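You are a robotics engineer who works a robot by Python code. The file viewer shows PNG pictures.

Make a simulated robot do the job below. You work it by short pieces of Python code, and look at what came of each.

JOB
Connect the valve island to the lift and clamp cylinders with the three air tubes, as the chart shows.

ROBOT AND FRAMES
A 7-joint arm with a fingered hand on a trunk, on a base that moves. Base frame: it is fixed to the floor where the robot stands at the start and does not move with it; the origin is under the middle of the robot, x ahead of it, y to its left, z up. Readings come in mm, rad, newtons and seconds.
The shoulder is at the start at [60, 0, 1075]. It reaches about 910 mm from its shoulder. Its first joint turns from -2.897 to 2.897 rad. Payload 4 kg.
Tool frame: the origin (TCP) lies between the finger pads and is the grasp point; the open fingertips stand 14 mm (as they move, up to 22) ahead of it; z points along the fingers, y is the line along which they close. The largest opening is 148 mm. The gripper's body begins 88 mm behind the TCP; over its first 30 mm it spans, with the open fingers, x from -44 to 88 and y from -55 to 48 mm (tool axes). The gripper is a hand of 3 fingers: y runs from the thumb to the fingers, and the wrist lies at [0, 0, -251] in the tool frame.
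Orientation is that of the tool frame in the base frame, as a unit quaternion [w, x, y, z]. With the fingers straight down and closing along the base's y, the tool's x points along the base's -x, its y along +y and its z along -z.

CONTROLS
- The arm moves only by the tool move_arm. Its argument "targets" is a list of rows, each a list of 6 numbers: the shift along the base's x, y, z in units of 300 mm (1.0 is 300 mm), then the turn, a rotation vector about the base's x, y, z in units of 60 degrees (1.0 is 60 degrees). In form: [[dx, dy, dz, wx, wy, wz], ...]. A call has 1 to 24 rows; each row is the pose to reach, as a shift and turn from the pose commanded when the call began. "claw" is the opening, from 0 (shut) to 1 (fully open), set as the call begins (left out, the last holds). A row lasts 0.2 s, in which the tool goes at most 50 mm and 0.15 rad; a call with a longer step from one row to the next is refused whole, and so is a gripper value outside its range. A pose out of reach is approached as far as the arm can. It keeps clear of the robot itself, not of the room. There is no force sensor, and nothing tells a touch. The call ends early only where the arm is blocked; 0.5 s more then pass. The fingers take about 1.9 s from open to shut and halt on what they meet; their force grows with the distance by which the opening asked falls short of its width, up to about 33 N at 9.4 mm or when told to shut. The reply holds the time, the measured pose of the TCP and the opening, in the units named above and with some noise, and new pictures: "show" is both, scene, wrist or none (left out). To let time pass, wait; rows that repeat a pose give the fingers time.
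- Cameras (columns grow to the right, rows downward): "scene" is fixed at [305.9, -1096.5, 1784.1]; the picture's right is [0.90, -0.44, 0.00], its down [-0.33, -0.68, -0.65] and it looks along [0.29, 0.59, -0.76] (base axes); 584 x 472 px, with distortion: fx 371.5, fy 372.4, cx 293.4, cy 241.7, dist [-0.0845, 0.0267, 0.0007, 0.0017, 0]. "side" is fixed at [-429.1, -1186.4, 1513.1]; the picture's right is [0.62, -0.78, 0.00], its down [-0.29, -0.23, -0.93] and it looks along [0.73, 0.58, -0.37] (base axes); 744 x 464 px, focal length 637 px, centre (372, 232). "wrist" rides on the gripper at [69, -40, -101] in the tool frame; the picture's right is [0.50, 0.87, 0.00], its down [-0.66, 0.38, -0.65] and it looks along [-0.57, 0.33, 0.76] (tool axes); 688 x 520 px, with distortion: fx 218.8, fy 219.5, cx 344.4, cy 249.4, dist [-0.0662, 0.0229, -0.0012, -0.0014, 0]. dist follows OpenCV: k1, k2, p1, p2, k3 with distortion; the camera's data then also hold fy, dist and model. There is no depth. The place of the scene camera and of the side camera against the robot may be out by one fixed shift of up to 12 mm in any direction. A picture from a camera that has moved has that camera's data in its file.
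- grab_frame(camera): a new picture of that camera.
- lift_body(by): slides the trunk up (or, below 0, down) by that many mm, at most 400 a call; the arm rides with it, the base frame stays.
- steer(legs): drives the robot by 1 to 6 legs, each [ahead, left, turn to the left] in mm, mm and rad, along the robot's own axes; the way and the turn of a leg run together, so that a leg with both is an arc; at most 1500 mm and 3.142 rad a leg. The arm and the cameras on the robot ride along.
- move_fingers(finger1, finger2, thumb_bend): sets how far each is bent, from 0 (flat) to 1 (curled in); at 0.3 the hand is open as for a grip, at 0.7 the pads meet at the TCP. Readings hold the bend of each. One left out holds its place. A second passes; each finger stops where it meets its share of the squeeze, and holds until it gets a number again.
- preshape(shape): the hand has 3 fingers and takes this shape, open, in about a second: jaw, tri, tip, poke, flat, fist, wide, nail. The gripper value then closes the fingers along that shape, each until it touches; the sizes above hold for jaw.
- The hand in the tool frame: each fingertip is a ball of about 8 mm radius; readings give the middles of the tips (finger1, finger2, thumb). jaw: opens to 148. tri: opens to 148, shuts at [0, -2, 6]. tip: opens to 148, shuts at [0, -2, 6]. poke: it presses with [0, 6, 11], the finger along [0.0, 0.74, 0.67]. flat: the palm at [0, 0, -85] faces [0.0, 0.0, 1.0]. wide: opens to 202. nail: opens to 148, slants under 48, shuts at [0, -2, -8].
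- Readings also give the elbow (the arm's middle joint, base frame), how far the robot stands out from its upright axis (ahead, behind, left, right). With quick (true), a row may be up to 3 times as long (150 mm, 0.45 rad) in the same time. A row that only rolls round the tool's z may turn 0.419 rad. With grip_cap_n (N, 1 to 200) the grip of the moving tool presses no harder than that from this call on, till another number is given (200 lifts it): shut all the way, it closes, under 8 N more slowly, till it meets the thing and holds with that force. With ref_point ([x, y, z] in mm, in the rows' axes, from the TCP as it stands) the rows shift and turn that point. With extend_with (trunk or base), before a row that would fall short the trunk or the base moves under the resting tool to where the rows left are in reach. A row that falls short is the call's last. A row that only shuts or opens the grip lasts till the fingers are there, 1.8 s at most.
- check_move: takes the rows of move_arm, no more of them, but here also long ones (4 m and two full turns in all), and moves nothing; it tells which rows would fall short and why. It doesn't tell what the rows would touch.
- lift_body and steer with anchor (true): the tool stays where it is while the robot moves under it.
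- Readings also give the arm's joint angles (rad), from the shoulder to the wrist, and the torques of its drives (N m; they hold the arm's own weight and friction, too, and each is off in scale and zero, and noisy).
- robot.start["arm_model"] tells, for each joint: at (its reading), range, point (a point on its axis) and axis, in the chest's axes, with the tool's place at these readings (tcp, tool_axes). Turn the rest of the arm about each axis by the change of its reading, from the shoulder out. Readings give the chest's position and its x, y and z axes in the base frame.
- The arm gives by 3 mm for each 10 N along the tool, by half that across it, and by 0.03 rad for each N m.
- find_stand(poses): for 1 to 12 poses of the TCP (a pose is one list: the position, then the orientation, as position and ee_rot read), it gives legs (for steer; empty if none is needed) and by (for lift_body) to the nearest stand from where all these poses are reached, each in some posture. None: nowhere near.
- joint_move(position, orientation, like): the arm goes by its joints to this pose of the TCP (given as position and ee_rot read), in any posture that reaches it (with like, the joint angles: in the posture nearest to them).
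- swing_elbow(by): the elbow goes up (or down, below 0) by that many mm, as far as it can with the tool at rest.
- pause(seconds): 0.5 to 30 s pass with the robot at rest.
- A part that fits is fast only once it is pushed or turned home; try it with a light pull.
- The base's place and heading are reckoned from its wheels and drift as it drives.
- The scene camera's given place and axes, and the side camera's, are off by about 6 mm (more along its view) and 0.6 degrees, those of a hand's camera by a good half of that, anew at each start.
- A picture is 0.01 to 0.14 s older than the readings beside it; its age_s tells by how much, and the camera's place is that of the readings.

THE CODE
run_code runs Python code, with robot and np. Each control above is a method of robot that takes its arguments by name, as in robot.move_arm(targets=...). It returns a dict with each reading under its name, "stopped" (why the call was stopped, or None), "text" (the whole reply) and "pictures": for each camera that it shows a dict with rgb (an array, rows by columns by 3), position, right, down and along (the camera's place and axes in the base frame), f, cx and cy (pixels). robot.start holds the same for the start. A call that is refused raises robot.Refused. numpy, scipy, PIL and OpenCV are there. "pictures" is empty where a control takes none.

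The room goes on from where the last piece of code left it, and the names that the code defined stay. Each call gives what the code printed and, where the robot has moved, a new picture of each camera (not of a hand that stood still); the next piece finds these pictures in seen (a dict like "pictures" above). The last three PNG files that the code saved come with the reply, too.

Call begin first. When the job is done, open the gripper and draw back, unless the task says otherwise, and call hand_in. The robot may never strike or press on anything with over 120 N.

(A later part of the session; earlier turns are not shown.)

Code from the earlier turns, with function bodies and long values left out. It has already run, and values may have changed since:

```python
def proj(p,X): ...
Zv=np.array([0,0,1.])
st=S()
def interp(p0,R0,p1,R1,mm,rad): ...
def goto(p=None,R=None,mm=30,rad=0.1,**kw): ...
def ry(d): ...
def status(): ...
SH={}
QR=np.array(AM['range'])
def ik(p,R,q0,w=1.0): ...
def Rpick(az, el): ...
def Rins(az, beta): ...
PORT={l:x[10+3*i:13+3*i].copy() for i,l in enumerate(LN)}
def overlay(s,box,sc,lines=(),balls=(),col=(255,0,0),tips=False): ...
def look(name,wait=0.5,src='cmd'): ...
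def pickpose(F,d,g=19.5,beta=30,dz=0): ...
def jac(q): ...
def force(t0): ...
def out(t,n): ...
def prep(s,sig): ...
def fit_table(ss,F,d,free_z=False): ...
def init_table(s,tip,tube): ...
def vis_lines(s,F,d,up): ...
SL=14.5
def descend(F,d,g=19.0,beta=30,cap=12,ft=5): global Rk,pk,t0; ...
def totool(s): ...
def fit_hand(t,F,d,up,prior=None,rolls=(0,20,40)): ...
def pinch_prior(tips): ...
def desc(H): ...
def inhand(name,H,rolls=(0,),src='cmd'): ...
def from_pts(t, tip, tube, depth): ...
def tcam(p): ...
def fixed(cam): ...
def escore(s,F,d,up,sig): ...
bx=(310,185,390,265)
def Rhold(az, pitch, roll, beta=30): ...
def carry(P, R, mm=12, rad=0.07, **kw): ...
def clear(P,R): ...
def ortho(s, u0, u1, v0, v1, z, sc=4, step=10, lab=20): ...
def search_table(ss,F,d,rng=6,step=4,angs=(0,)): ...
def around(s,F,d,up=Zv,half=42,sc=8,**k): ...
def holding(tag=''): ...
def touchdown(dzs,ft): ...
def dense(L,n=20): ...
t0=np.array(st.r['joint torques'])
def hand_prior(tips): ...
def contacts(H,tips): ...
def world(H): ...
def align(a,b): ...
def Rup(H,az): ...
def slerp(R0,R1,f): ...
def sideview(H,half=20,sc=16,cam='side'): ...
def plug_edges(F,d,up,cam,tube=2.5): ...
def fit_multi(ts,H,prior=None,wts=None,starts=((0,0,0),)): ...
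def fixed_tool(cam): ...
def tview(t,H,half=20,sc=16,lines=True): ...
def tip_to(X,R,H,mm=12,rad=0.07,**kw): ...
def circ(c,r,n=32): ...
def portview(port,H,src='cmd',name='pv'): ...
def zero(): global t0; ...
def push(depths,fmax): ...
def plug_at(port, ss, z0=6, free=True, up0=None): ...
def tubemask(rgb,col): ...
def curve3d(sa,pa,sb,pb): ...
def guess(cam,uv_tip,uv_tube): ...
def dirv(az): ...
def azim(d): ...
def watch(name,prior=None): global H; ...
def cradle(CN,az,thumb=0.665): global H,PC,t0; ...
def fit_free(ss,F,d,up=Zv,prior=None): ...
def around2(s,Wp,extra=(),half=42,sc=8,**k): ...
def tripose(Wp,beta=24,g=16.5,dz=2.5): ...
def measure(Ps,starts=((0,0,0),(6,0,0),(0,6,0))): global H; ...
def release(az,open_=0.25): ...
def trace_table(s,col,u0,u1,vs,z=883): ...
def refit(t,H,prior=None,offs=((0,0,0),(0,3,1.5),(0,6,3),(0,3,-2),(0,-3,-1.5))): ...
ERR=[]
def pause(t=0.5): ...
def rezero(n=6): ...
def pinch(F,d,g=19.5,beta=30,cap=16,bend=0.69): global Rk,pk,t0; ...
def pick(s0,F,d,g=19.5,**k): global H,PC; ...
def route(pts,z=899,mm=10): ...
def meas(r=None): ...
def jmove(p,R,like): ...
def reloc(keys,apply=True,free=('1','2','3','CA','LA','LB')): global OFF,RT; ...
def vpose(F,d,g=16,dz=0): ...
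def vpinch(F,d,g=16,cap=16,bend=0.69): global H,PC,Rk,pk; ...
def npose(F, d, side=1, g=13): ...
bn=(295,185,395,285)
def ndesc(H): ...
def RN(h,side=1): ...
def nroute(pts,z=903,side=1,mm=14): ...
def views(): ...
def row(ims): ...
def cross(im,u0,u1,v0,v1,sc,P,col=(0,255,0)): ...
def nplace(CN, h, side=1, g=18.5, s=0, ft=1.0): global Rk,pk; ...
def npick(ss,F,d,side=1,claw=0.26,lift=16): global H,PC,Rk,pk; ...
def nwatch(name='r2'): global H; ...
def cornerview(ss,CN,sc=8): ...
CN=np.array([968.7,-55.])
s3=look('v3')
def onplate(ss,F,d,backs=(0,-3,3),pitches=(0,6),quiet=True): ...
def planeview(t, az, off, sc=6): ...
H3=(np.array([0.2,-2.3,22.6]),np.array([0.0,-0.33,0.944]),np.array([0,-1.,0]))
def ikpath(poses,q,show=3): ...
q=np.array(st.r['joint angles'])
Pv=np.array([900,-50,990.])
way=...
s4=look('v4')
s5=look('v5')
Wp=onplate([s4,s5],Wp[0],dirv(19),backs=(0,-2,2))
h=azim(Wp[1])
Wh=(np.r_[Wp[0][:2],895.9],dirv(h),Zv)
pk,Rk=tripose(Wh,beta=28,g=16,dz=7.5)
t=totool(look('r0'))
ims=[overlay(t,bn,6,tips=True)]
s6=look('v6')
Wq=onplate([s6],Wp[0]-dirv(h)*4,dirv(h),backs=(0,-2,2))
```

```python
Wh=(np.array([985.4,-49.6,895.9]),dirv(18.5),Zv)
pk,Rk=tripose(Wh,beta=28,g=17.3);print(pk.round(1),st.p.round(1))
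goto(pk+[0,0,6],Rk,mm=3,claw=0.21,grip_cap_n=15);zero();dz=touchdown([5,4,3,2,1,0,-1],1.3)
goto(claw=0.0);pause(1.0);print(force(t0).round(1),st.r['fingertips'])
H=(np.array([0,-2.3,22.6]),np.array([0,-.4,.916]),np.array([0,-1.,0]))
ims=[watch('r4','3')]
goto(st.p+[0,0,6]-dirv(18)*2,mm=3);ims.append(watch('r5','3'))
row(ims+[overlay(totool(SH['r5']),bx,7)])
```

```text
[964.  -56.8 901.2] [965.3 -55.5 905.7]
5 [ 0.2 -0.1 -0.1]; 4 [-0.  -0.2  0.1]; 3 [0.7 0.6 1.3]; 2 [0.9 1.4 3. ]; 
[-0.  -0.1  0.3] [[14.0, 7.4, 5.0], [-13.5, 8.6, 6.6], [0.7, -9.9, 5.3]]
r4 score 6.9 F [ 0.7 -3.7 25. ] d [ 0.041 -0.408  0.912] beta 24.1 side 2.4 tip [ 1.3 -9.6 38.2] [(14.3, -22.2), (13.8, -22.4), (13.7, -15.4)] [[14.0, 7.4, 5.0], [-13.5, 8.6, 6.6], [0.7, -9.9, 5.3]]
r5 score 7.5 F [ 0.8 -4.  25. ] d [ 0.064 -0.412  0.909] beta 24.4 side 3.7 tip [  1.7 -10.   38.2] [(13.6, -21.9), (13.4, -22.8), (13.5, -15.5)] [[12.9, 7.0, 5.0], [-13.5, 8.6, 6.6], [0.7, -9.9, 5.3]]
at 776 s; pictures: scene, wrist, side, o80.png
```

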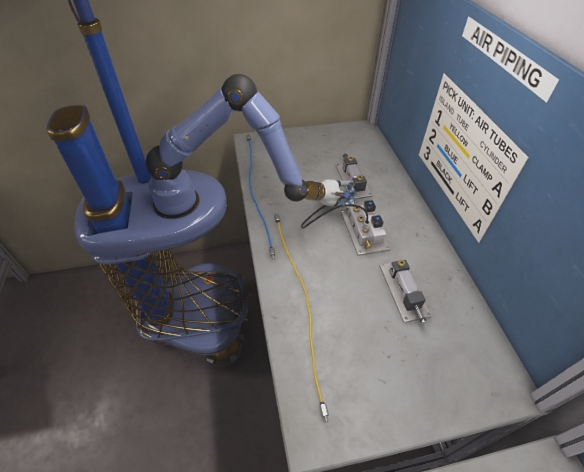

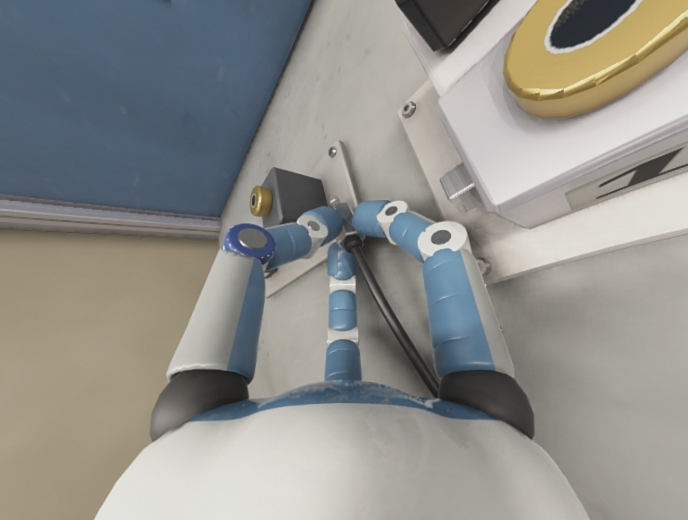

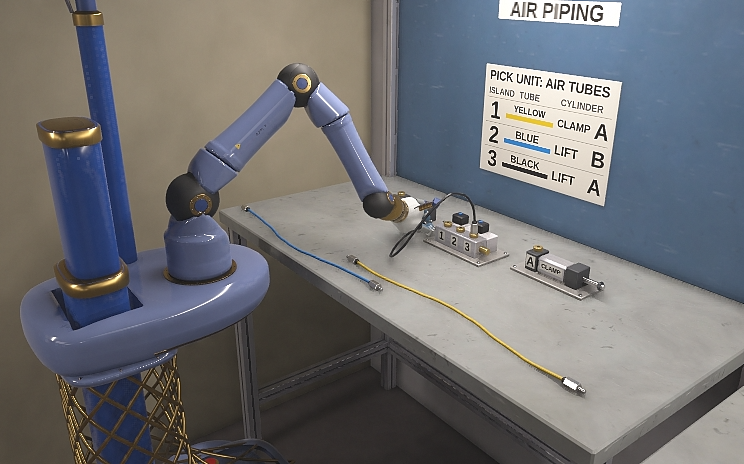

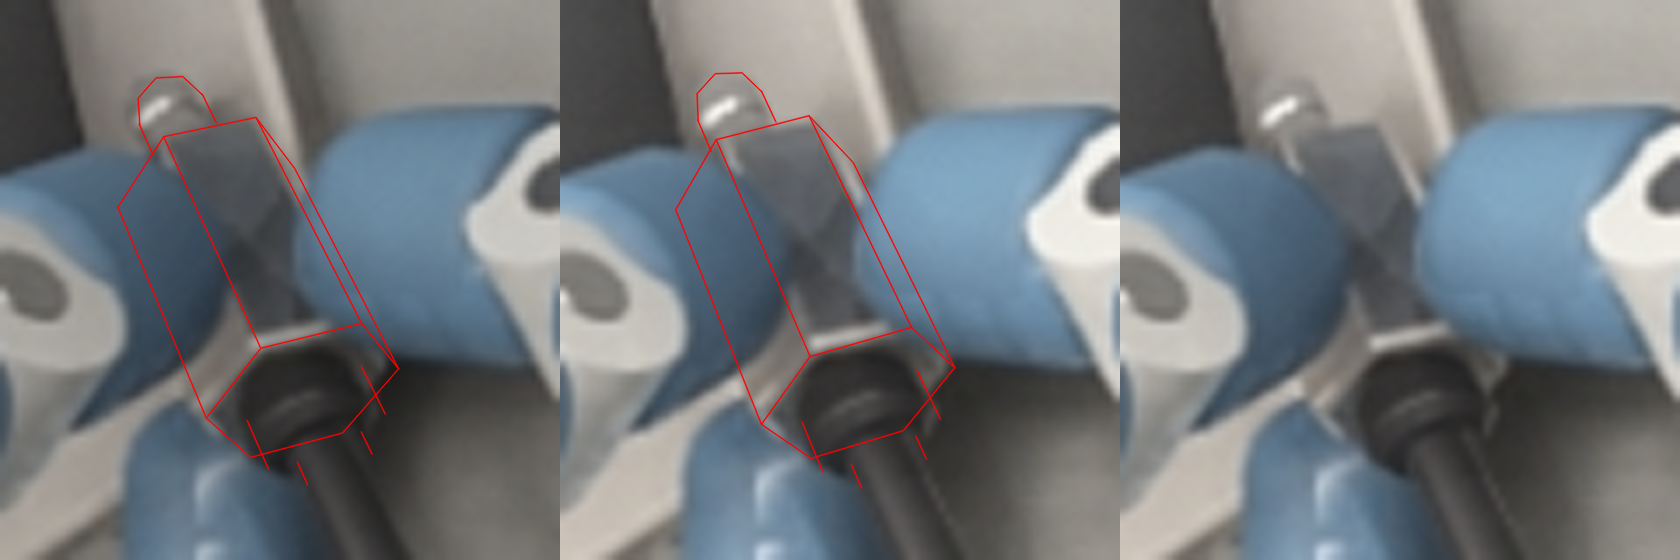

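```python
PC=np.array([0,2,6.])
carry([945,-58,930],st.R,mm=8)
carry([910,-45,965],Rpick(18,60),mm=12,rad=0.07)
ims=[watch('r5','3')]
carry([900,-30,985],Rins(40,5),mm=12,rad=0.07)
ims.append(watch('r5','3'));status()
row(ims+views())
```

```text
r5 score 8.2 F [ 0.7 -3.7 24.7] d [ 0.084 -0.422  0.903] beta 25.0 side 4.8 tip [ 1.9 -9.8 37.8] [(13.5, -21.5), (12.8, -22.7), (12.9, -14.8)] [[12.0, 8.5, 5.5], [-13.5, 8.6, 6.6], [0.1, -9.1, 5.8]]
r5 score 8.3 F [ 0.8 -2.9 24. ] d [ 0.09  -0.383  0.919] beta 22.6 side 5.2 tip [ 2.1 -8.4 37.4] [(13.5, -20.4), (13.0, -21.7), (12.8, -14.4)] [[12.0, 8.5, 5.5], [-13.5, 8.6, 6.6], [0.1, -9.1, 5.8]]
t 783.3 p [902.7 -28.1 991.5] err [0.7 0.3 0.7] rot err deg [-0.07 -0.15 -0.14] 
 q [-0.342, 0.789, -0.712, 1.222, 0.422, 1.346, 2.114] elbow [ 611.   80. 1295.] 
 open 11.5 [0.67, 0.65, 0.68] [[12.0, 8.5, 5.5], [-13.5, 8.6, 6.6], [0.1, -9.1, 5.8]]
at 783 s; pictures: scene, wrist, side, o81.png
```

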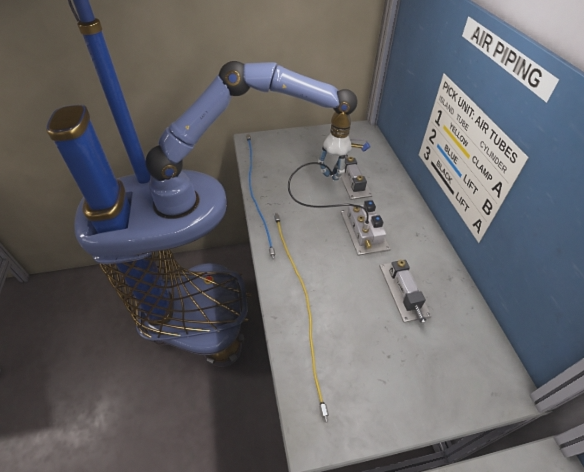

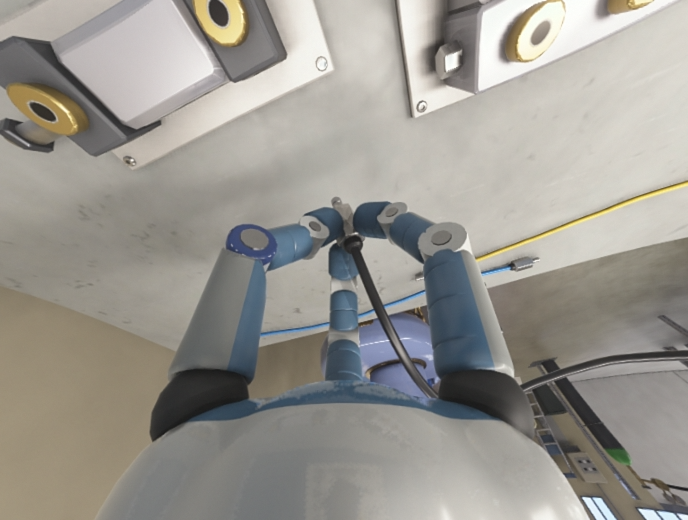

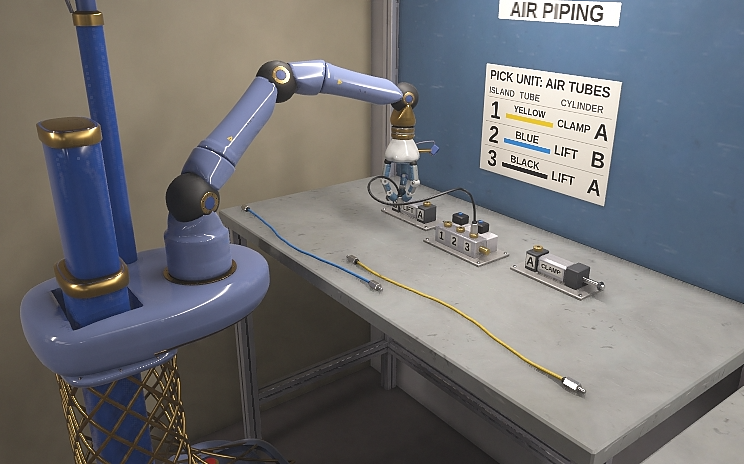

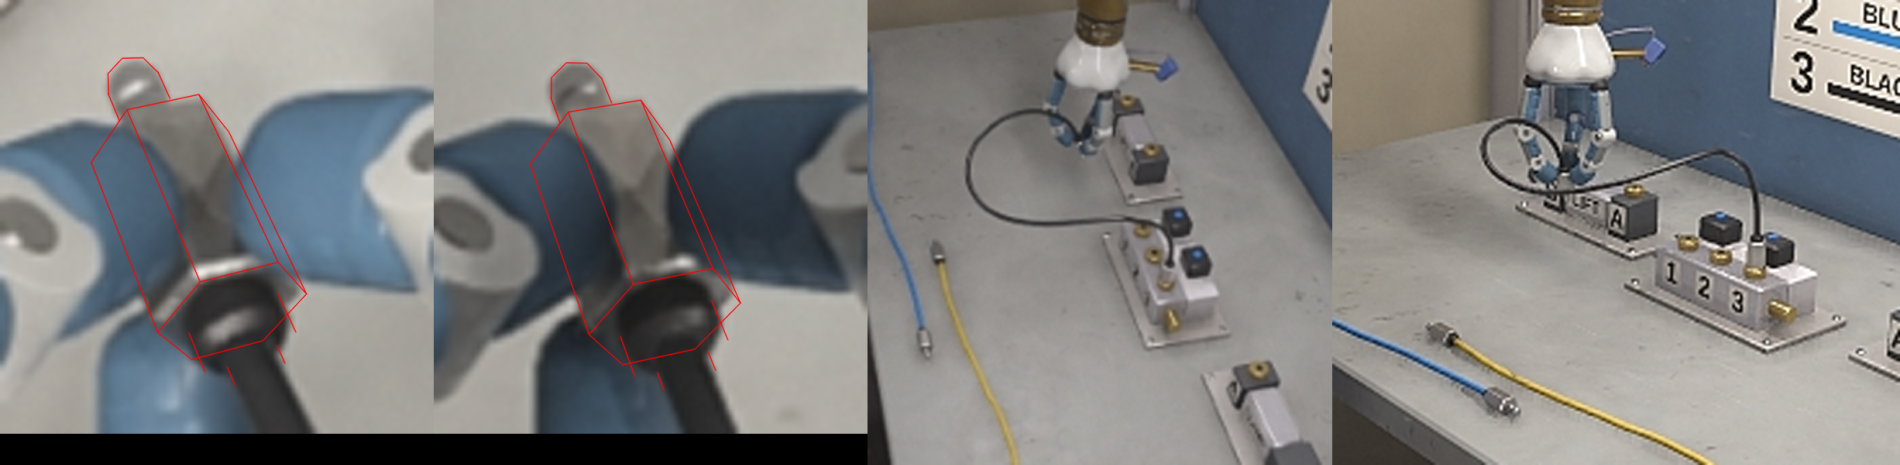

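```python
carry([900,-30,990],Rins(85,14),mm=12,rad=0.08)
carry([900,-30,990],Rup(H,120),mm=12,rad=0.08);row(views())
carry([900,-30,990],Rup(H,150),mm=12,rad=0.08)
ims=measure([None,(890,-15,960)]);status()
row(ims);row(views())
```

```text
7.82 F [ 0.8 -2.9 25.1] d [ 0.08  -0.372  0.925] beta 21.9 side 4.6 tip [ 2.  -8.3 38.5]
   7.84 F [ 0.7 -3.  25. ] d [ 0.077 -0.379  0.922] beta 22.3 side 4.4 tip [ 1.8 -8.5 38.4]
   7.82 F [ 0.7 -2.9 25.2] d [ 0.08  -0.372  0.925] beta 21.9 side 4.6 tip [ 1.9 -8.2 38.6]
[(13.9, -20.8), (13.0, -22.4), (13.0, -15.4)] [[12.7, 7.6, 5.8], [-13.5, 8.6, 6.6], [0.1, -9.1, 5.8]]
t 792.2 p [886.7 -12.3 965.7] err [0.1 0.3 0.9] rot err deg [ 0.17 -0.21  0.04] 
 q [-0.424, 0.478, -0.433, 1.791, -0.15, 0.623, 0.674] elbow [ 533.   80. 1362.] 
 open 10.3 [0.66, 0.65, 0.68] [[12.7, 7.6, 5.8], [-13.5, 8.6, 6.6], [0.1, -9.1, 5.8]]
at 792 s; pictures: scene, wrist, side, o82.png, o83.png, o84.png
```

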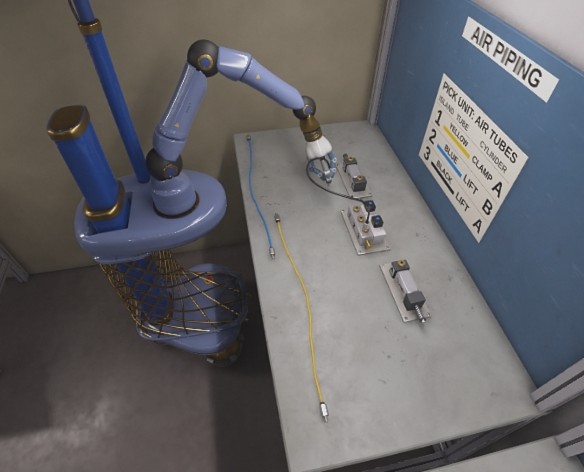

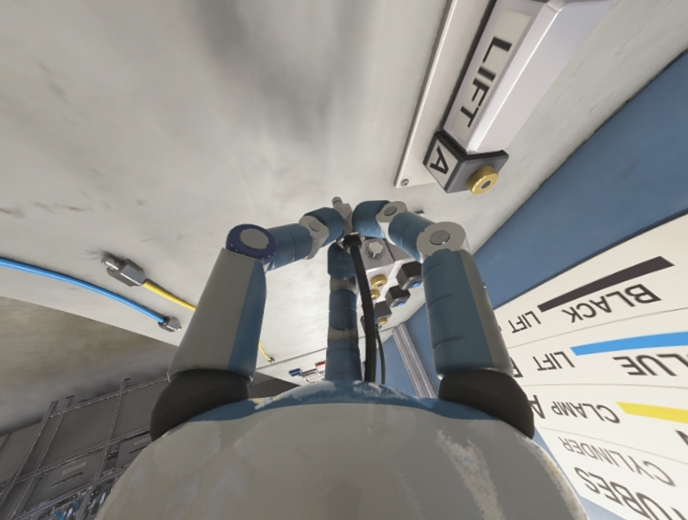

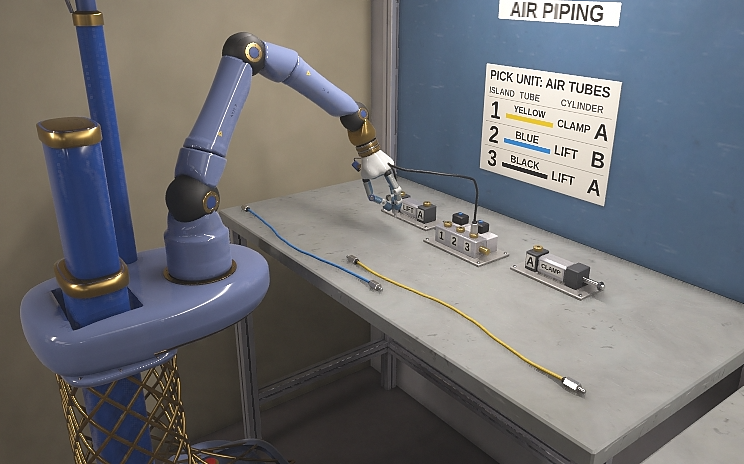

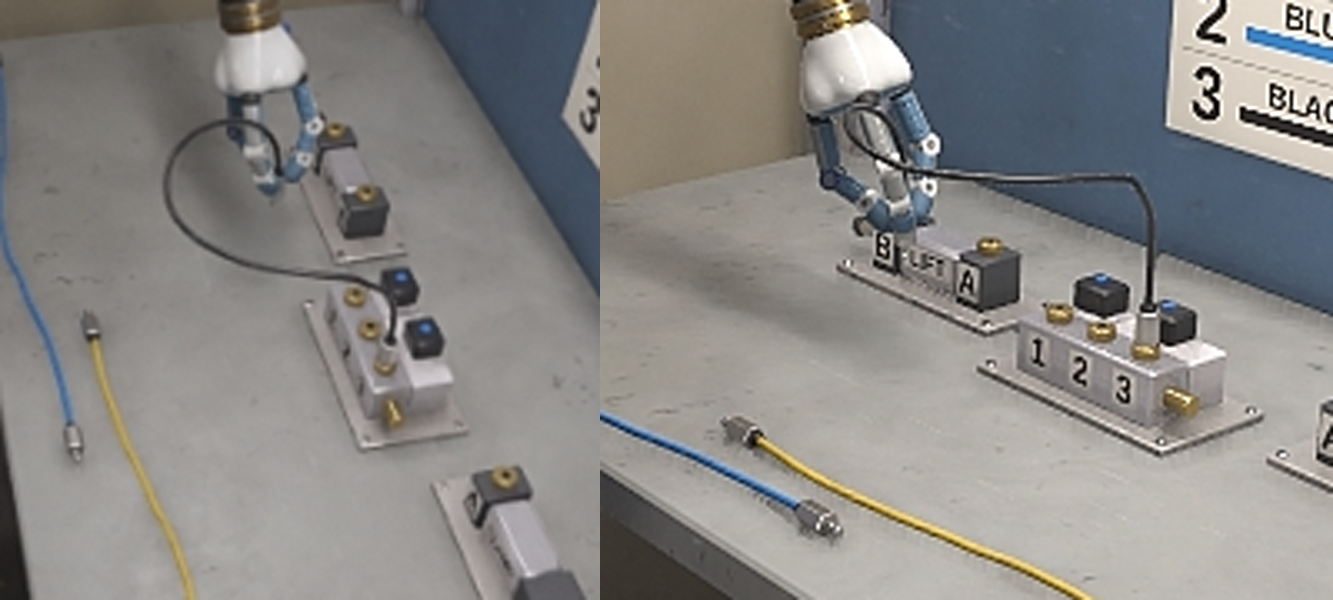

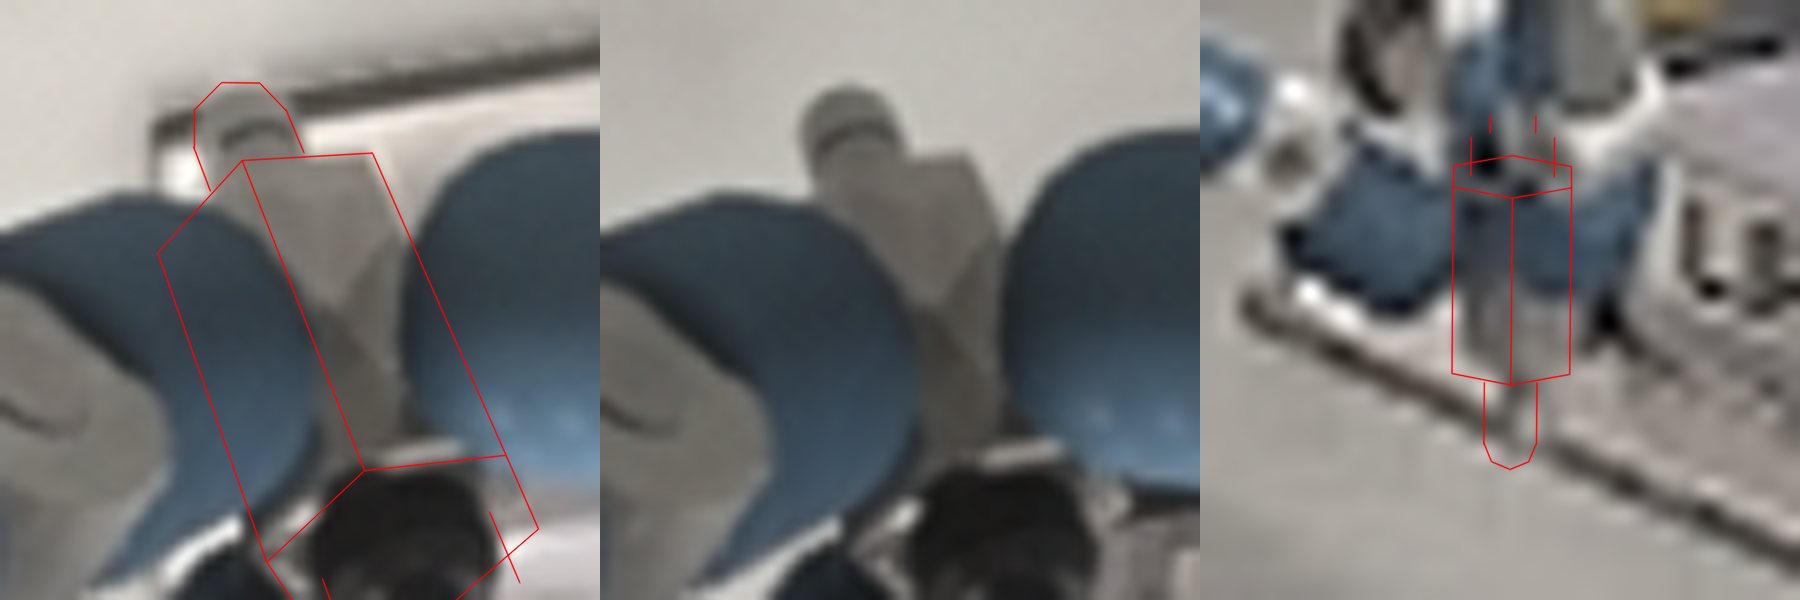

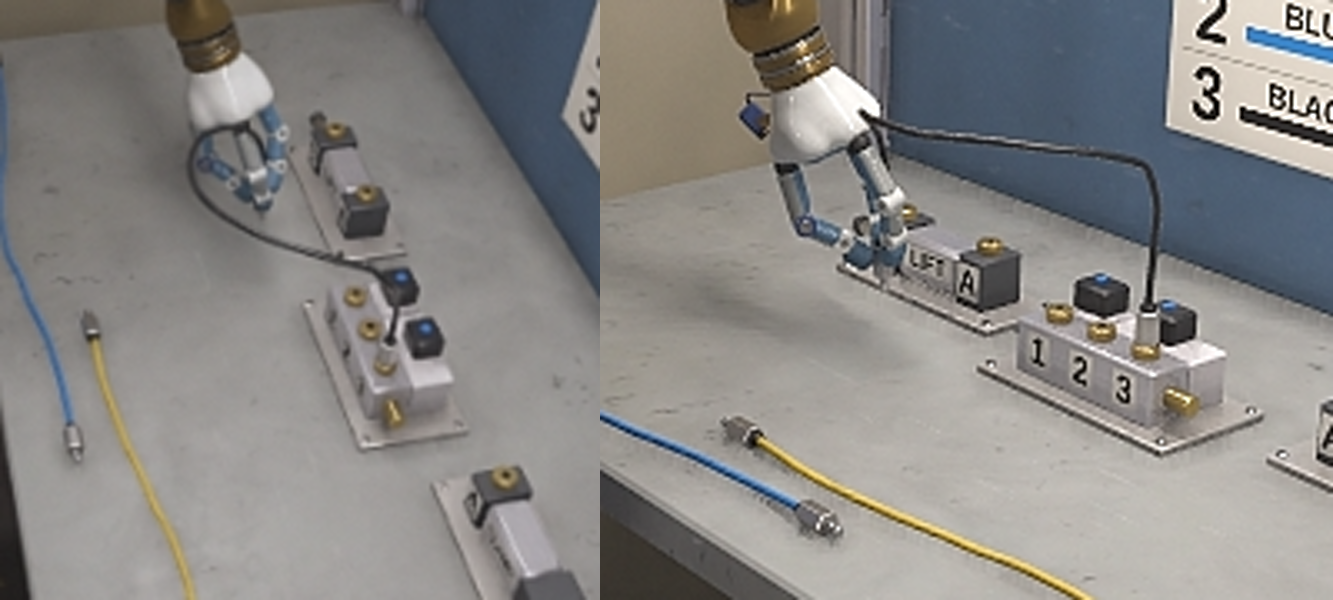

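```python
Ri=Rup(H,150);port='LA'
tip_to([900,-12,975],Ri,H,mm=15);tip_to(PORT[port]+[0,0,28],Ri,H,mm=15)
tip_to(PORT[port]+[0,0,18],Ri,H,mm=8);a=portview(port,H);s_a=SH['pv']
tip_to(PORT[port]+[0,0,3],Ri,H,mm=5);b=portview(port,H)
status();print(np.round(ERR[-2:],2))
row([a[0],b[0],b[1]]);row([b[2],b[3]])
```

```text
t 798.6 p [1005.4   -7.5  985.6] err [ 0.1 -0.2  0.4] rot err deg [-0.04 -0.27 -0.08] 
 q [-0.265, 0.784, -0.349, 1.175, -0.031, 0.918, 0.569] elbow [ 619.   74. 1296.] 
 open 10.4 [0.66, 0.65, 0.68] [[12.7, 7.6, 5.8], [-13.5, 8.6, 6.6], [0.1, -9.1, 5.8]]
[[ 0.14 -0.03  0.56  0.03 -0.18  0.03]
 [ 0.09 -0.25  0.36 -0.04 -0.27 -0.08]]
at 799 s; pictures: scene, wrist, side, o85.png, o86.png
```

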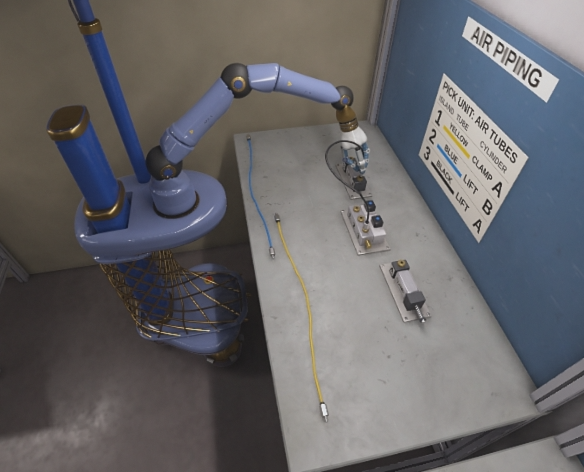

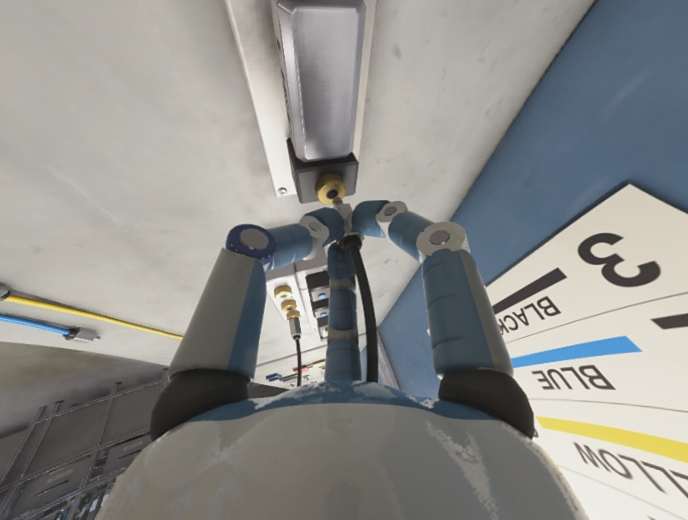

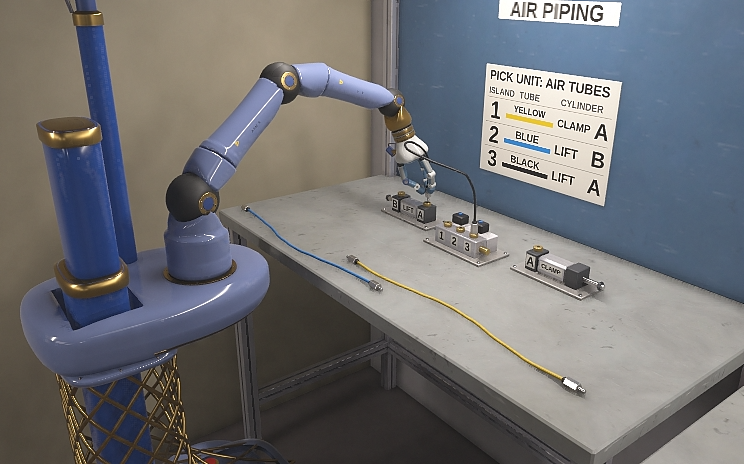

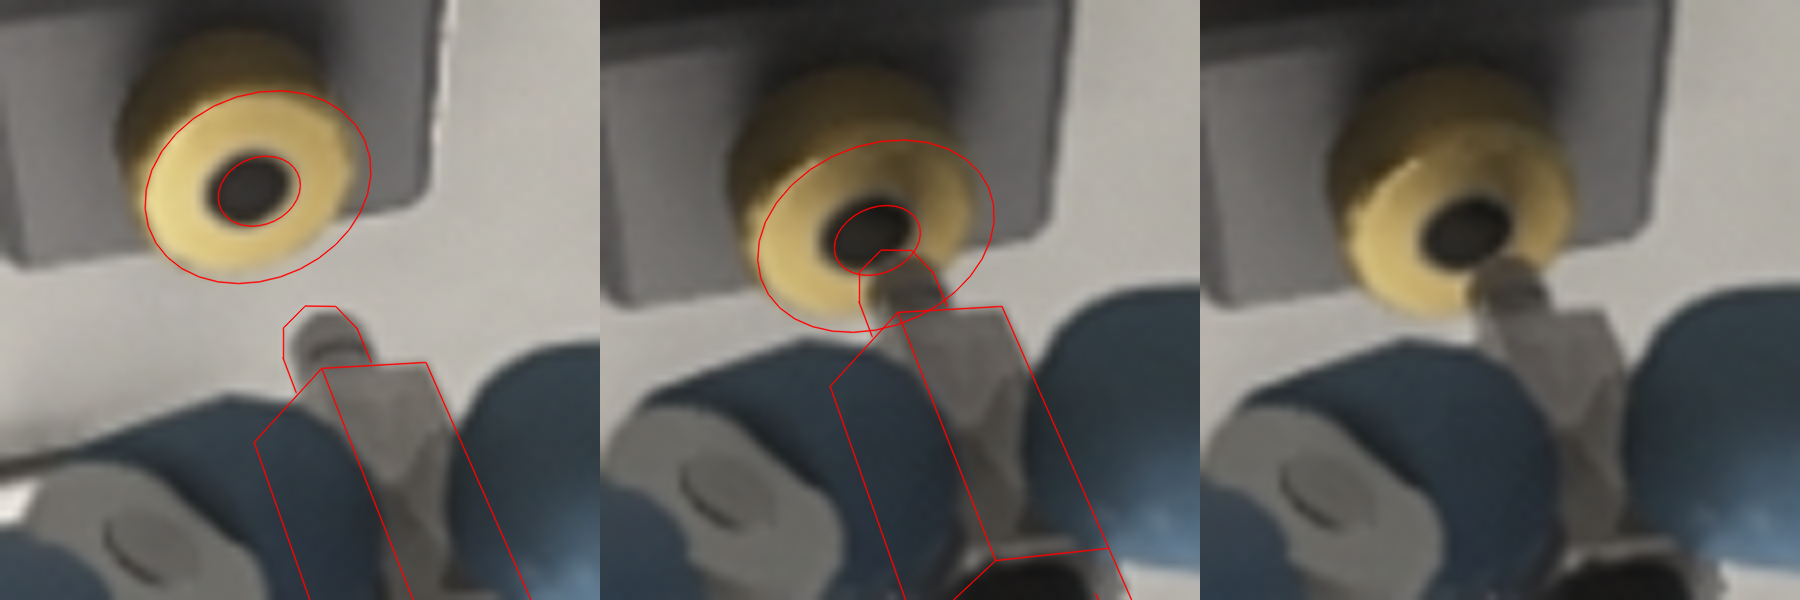

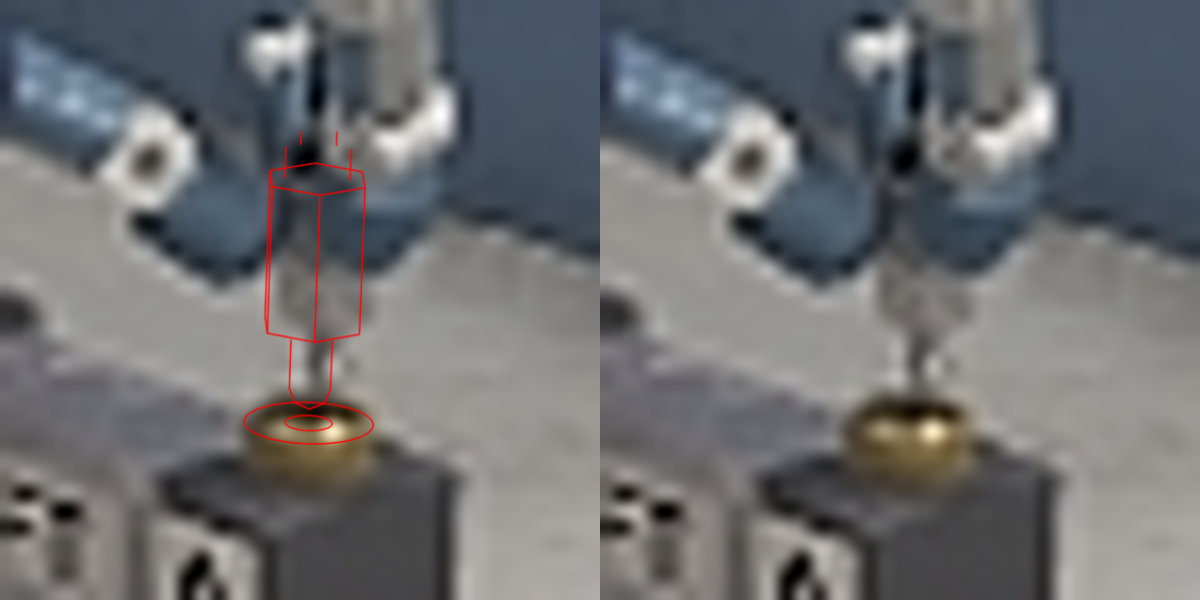

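```python
aim=PORT[port]+[-1.2,0.3,0];tip_to(aim+[0,0,3],Ri,H);zero()
push([0,2,4,6,8,10],4)
b=portview(port,H);row([b[0],b[1],b[3]])
```

```text
depth 0 F [-0. -0. -0.] err [-0.2  1.2 -0.1] [[12.7, 7.6, 5.8], [-13.5, 8.6, 6.6], [0.1, -9.1, 5.8]]
depth 2 F [ 0.1  0.  -0.3] err [0.3 0.5 0.7] [[12.7, 7.6, 5.8], [-13.5, 8.6, 6.6], [0.1, -9.1, 5.8]]
depth 4 F [-0.1  1.1  1.2] err [1.1 1.5 1.5] [[12.7, 7.6, 5.8], [-15.2, 7.6, 5.9], [0.1, -9.1, 5.8]]
depth 6 F [-0.   1.7  2.4] err [-0.4  0.1  1. ] [[12.3, 5.8, 4.8], [-15.0, 6.9, 5.8], [0.1, -7.9, 4.0]]
depth 8 F [-0.1  1.1  4.5] err [-1.8  1.8  1.9] [[12.3, 5.8, 4.8], [-15.0, 6.9, 5.8], [0.1, -7.9, 4.0]]
at 806 s; pictures: scene, wrist, side, o87.png
```

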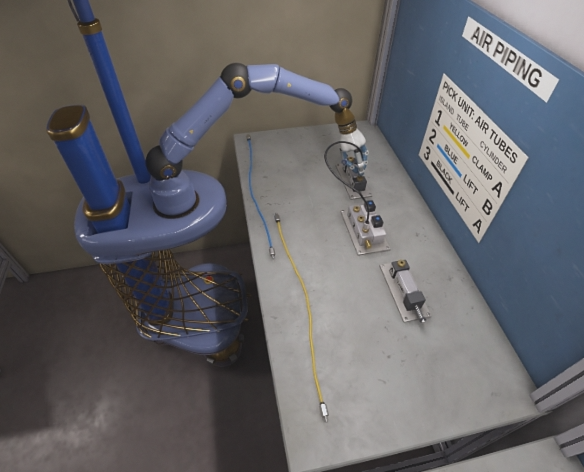

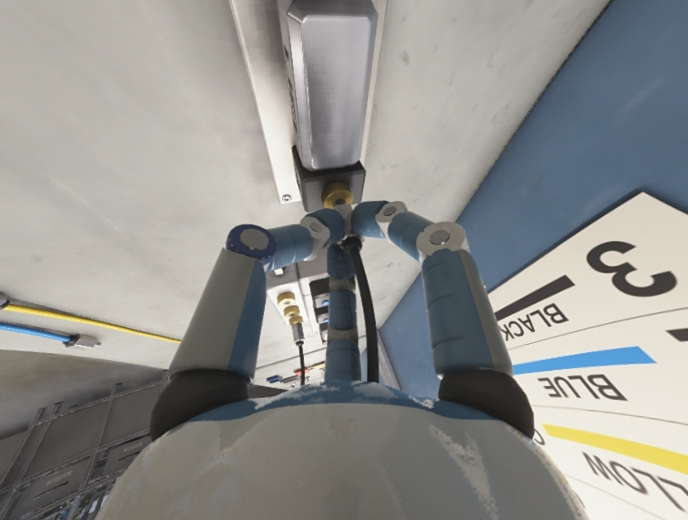

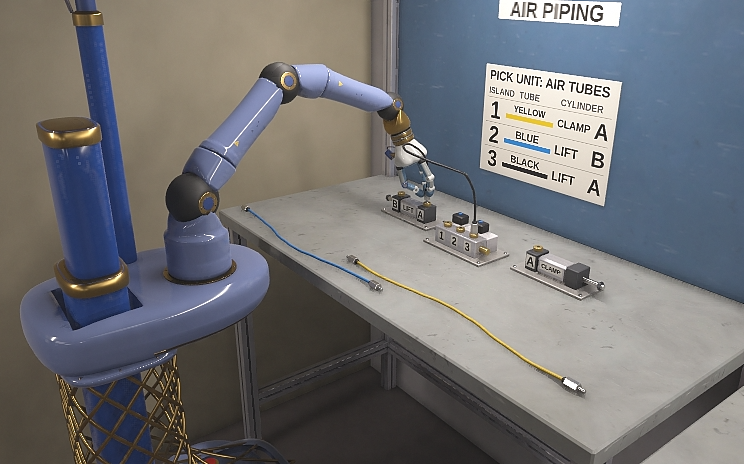

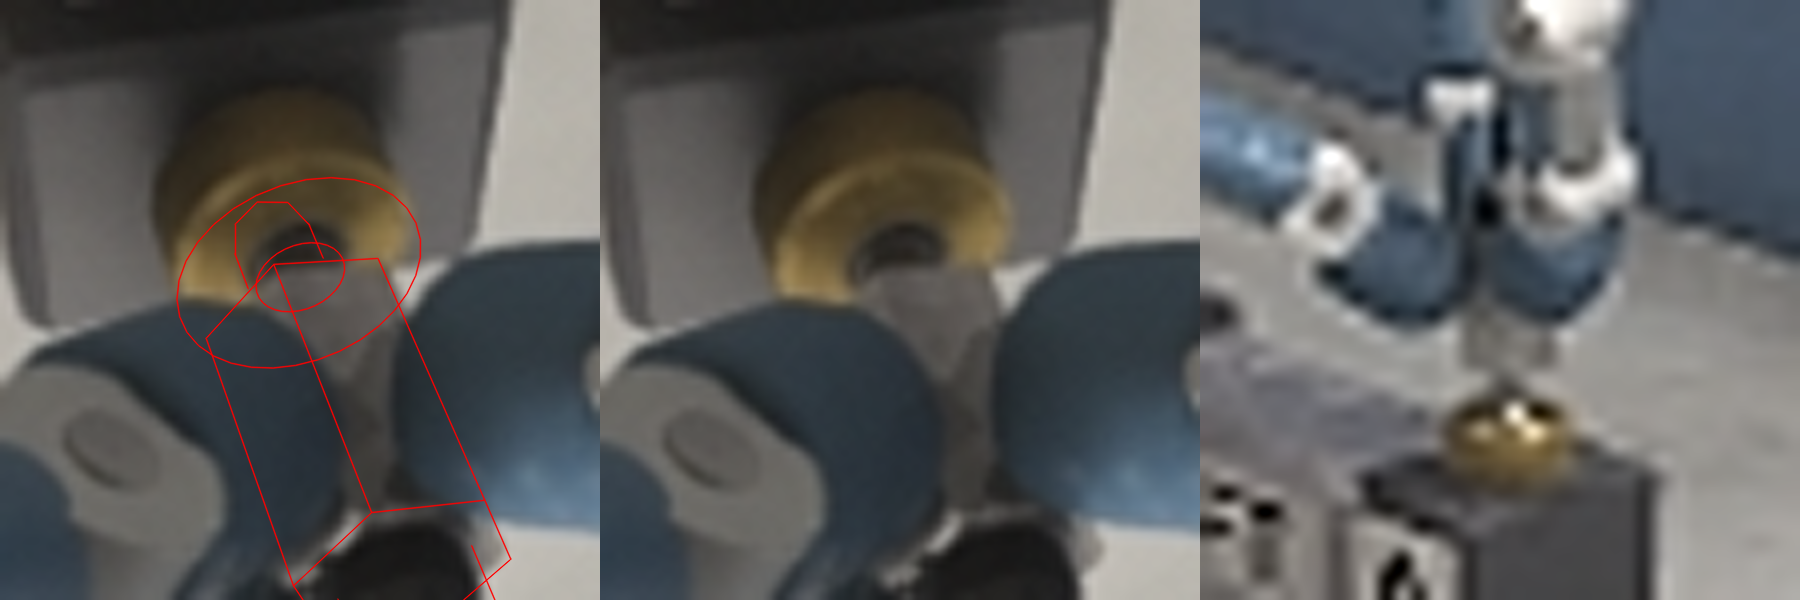

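```python
aim=aim+[0,1.2,0]
push([8,10,12,14,16,17,18,19,20,21],22)
b=portview(port,H);row([b[0],b[1],b[3]])
```

```text
depth 8 F [-1.   0.4  4.9] err [-0.7  0.9  2.1] [[12.3, 5.8, 4.8], [-15.0, 6.9, 5.8], [0.1, -7.9, 4.0]]
depth 10 F [-0.3  0.4  4. ] err [-0.1  0.4  1.7] [[12.3, 5.8, 4.8], [-15.0, 6.9, 5.8], [0.1, -7.9, 4.0]]
depth 12 F [-0.3  0.4  5.1] err [-0.2  0.2  1.6] [[12.0, 3.1, 3.9], [-15.0, 8.1, 5.4], [-0.5, -7.1, 4.0]]
depth 14 F [0.2 0.7 8.1] err [-0.8  0.6  3.9] [[11.9, 4.6, 4.0], [-14.2, 8.8, 6.6], [0.0, -6.7, 3.7]]
depth 16 F [ 0.4  0.9 10.2] err [-0.7  0.8  5.6] [[11.9, 4.6, 4.0], [-14.2, 8.8, 6.6], [0.0, -6.7, 3.7]]
depth 17 F [ 0.8  1.1 11.9] err [-0.3 -0.3  5.1] [[11.9, 4.6, 4.0], [-15.7, 7.7, 6.5], [0.0, -6.3, 3.3]]
depth 18 F [ 0.8  1.2 11.8] err [-0.4 -0.3  6.1] [[11.9, 4.6, 4.0], [-15.7, 7.7, 6.5], [0.0, -6.3, 3.3]]
depth 19 F [ 0.8  1.  12.9] err [-0.8  0.7  6.6] [[11.9, 4.6, 4.0], [-15.4, 9.2, 6.5], [0.0, -6.3, 3.3]]
depth 20 F [-0.4  0.8 10.3] err [-0.5  2.3  5.1] [[11.1, 3.1, 4.0], [-14.8, 8.0, 6.0], [0.0, -4.3, 2.6]]
depth 21 F [ 0.5  0.9 10.3] err [0.3 1.3 5. ] [[11.4, 3.5, 4.4], [-14.8, 8.0, 6.0], [0.0, -4.3, 2.6]]
at 817 s; pictures: scene, wrist, side, o88.png
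```

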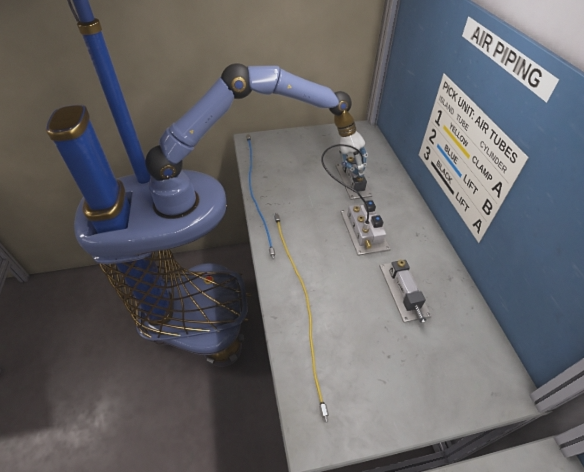

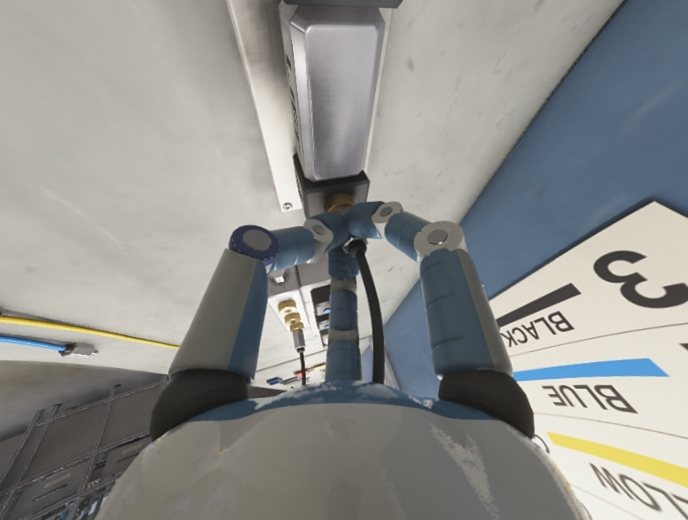

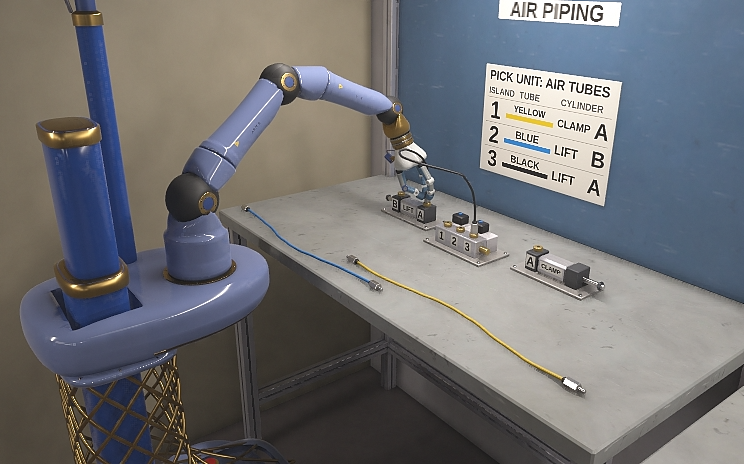

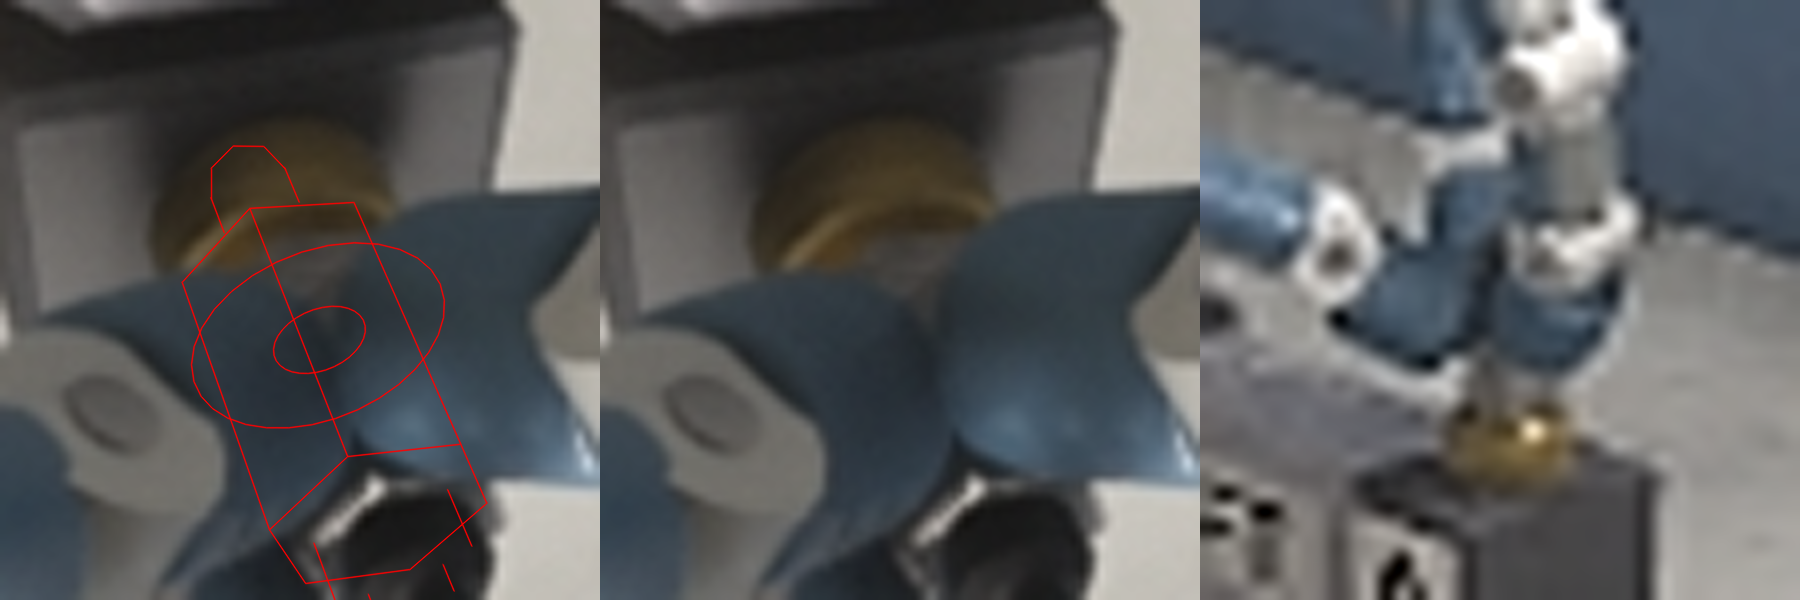

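```python
push([18,16,15],30)
s=look('g1',src='meas');print(force(t0).round(1))
W=plug_at(port,[s],(0,2,4))
sd=fixed('side');uv=proj(sd,PORT[port]+[0,0,14])[0].astype(int);b2=(uv[0]-18,uv[1]-20,uv[0]+19,uv[1]+17)
row([around(s,*W,half=38,sc=8),overlay(s,(306,190,382,266),8),overlay(sd,b2,16,vis_lines(sd,*W))])
```

```text
depth 18 F [0.6 0.7 5.5] err [0.1 1.1 2.2] [[11.4, 3.5, 4.4], [-14.8, 8.0, 6.0], [-0.1, -6.6, 2.0]]
depth 16 F [-1.4 -0.1  1.5] err [-0.1  1.1  1.9] [[11.4, 3.5, 4.4], [-14.8, 8.0, 6.0], [-0.1, -6.6, 2.0]]
depth 15 F [-0.8 -0.5 -1.5] err [0.  1.1 1.2] [[11.4, 3.5, 4.4], [-14.8, 8.0, 6.0], [-0.1, -6.6, 2.0]]
[-0.9 -0.4 -1.6]
port LA score 5.8 gap 0.8 tilt deg [-1.9  3. ] off [0.1 0.1] roll 17.0
at 820 s; pictures: scene, wrist, side, o89.png
```

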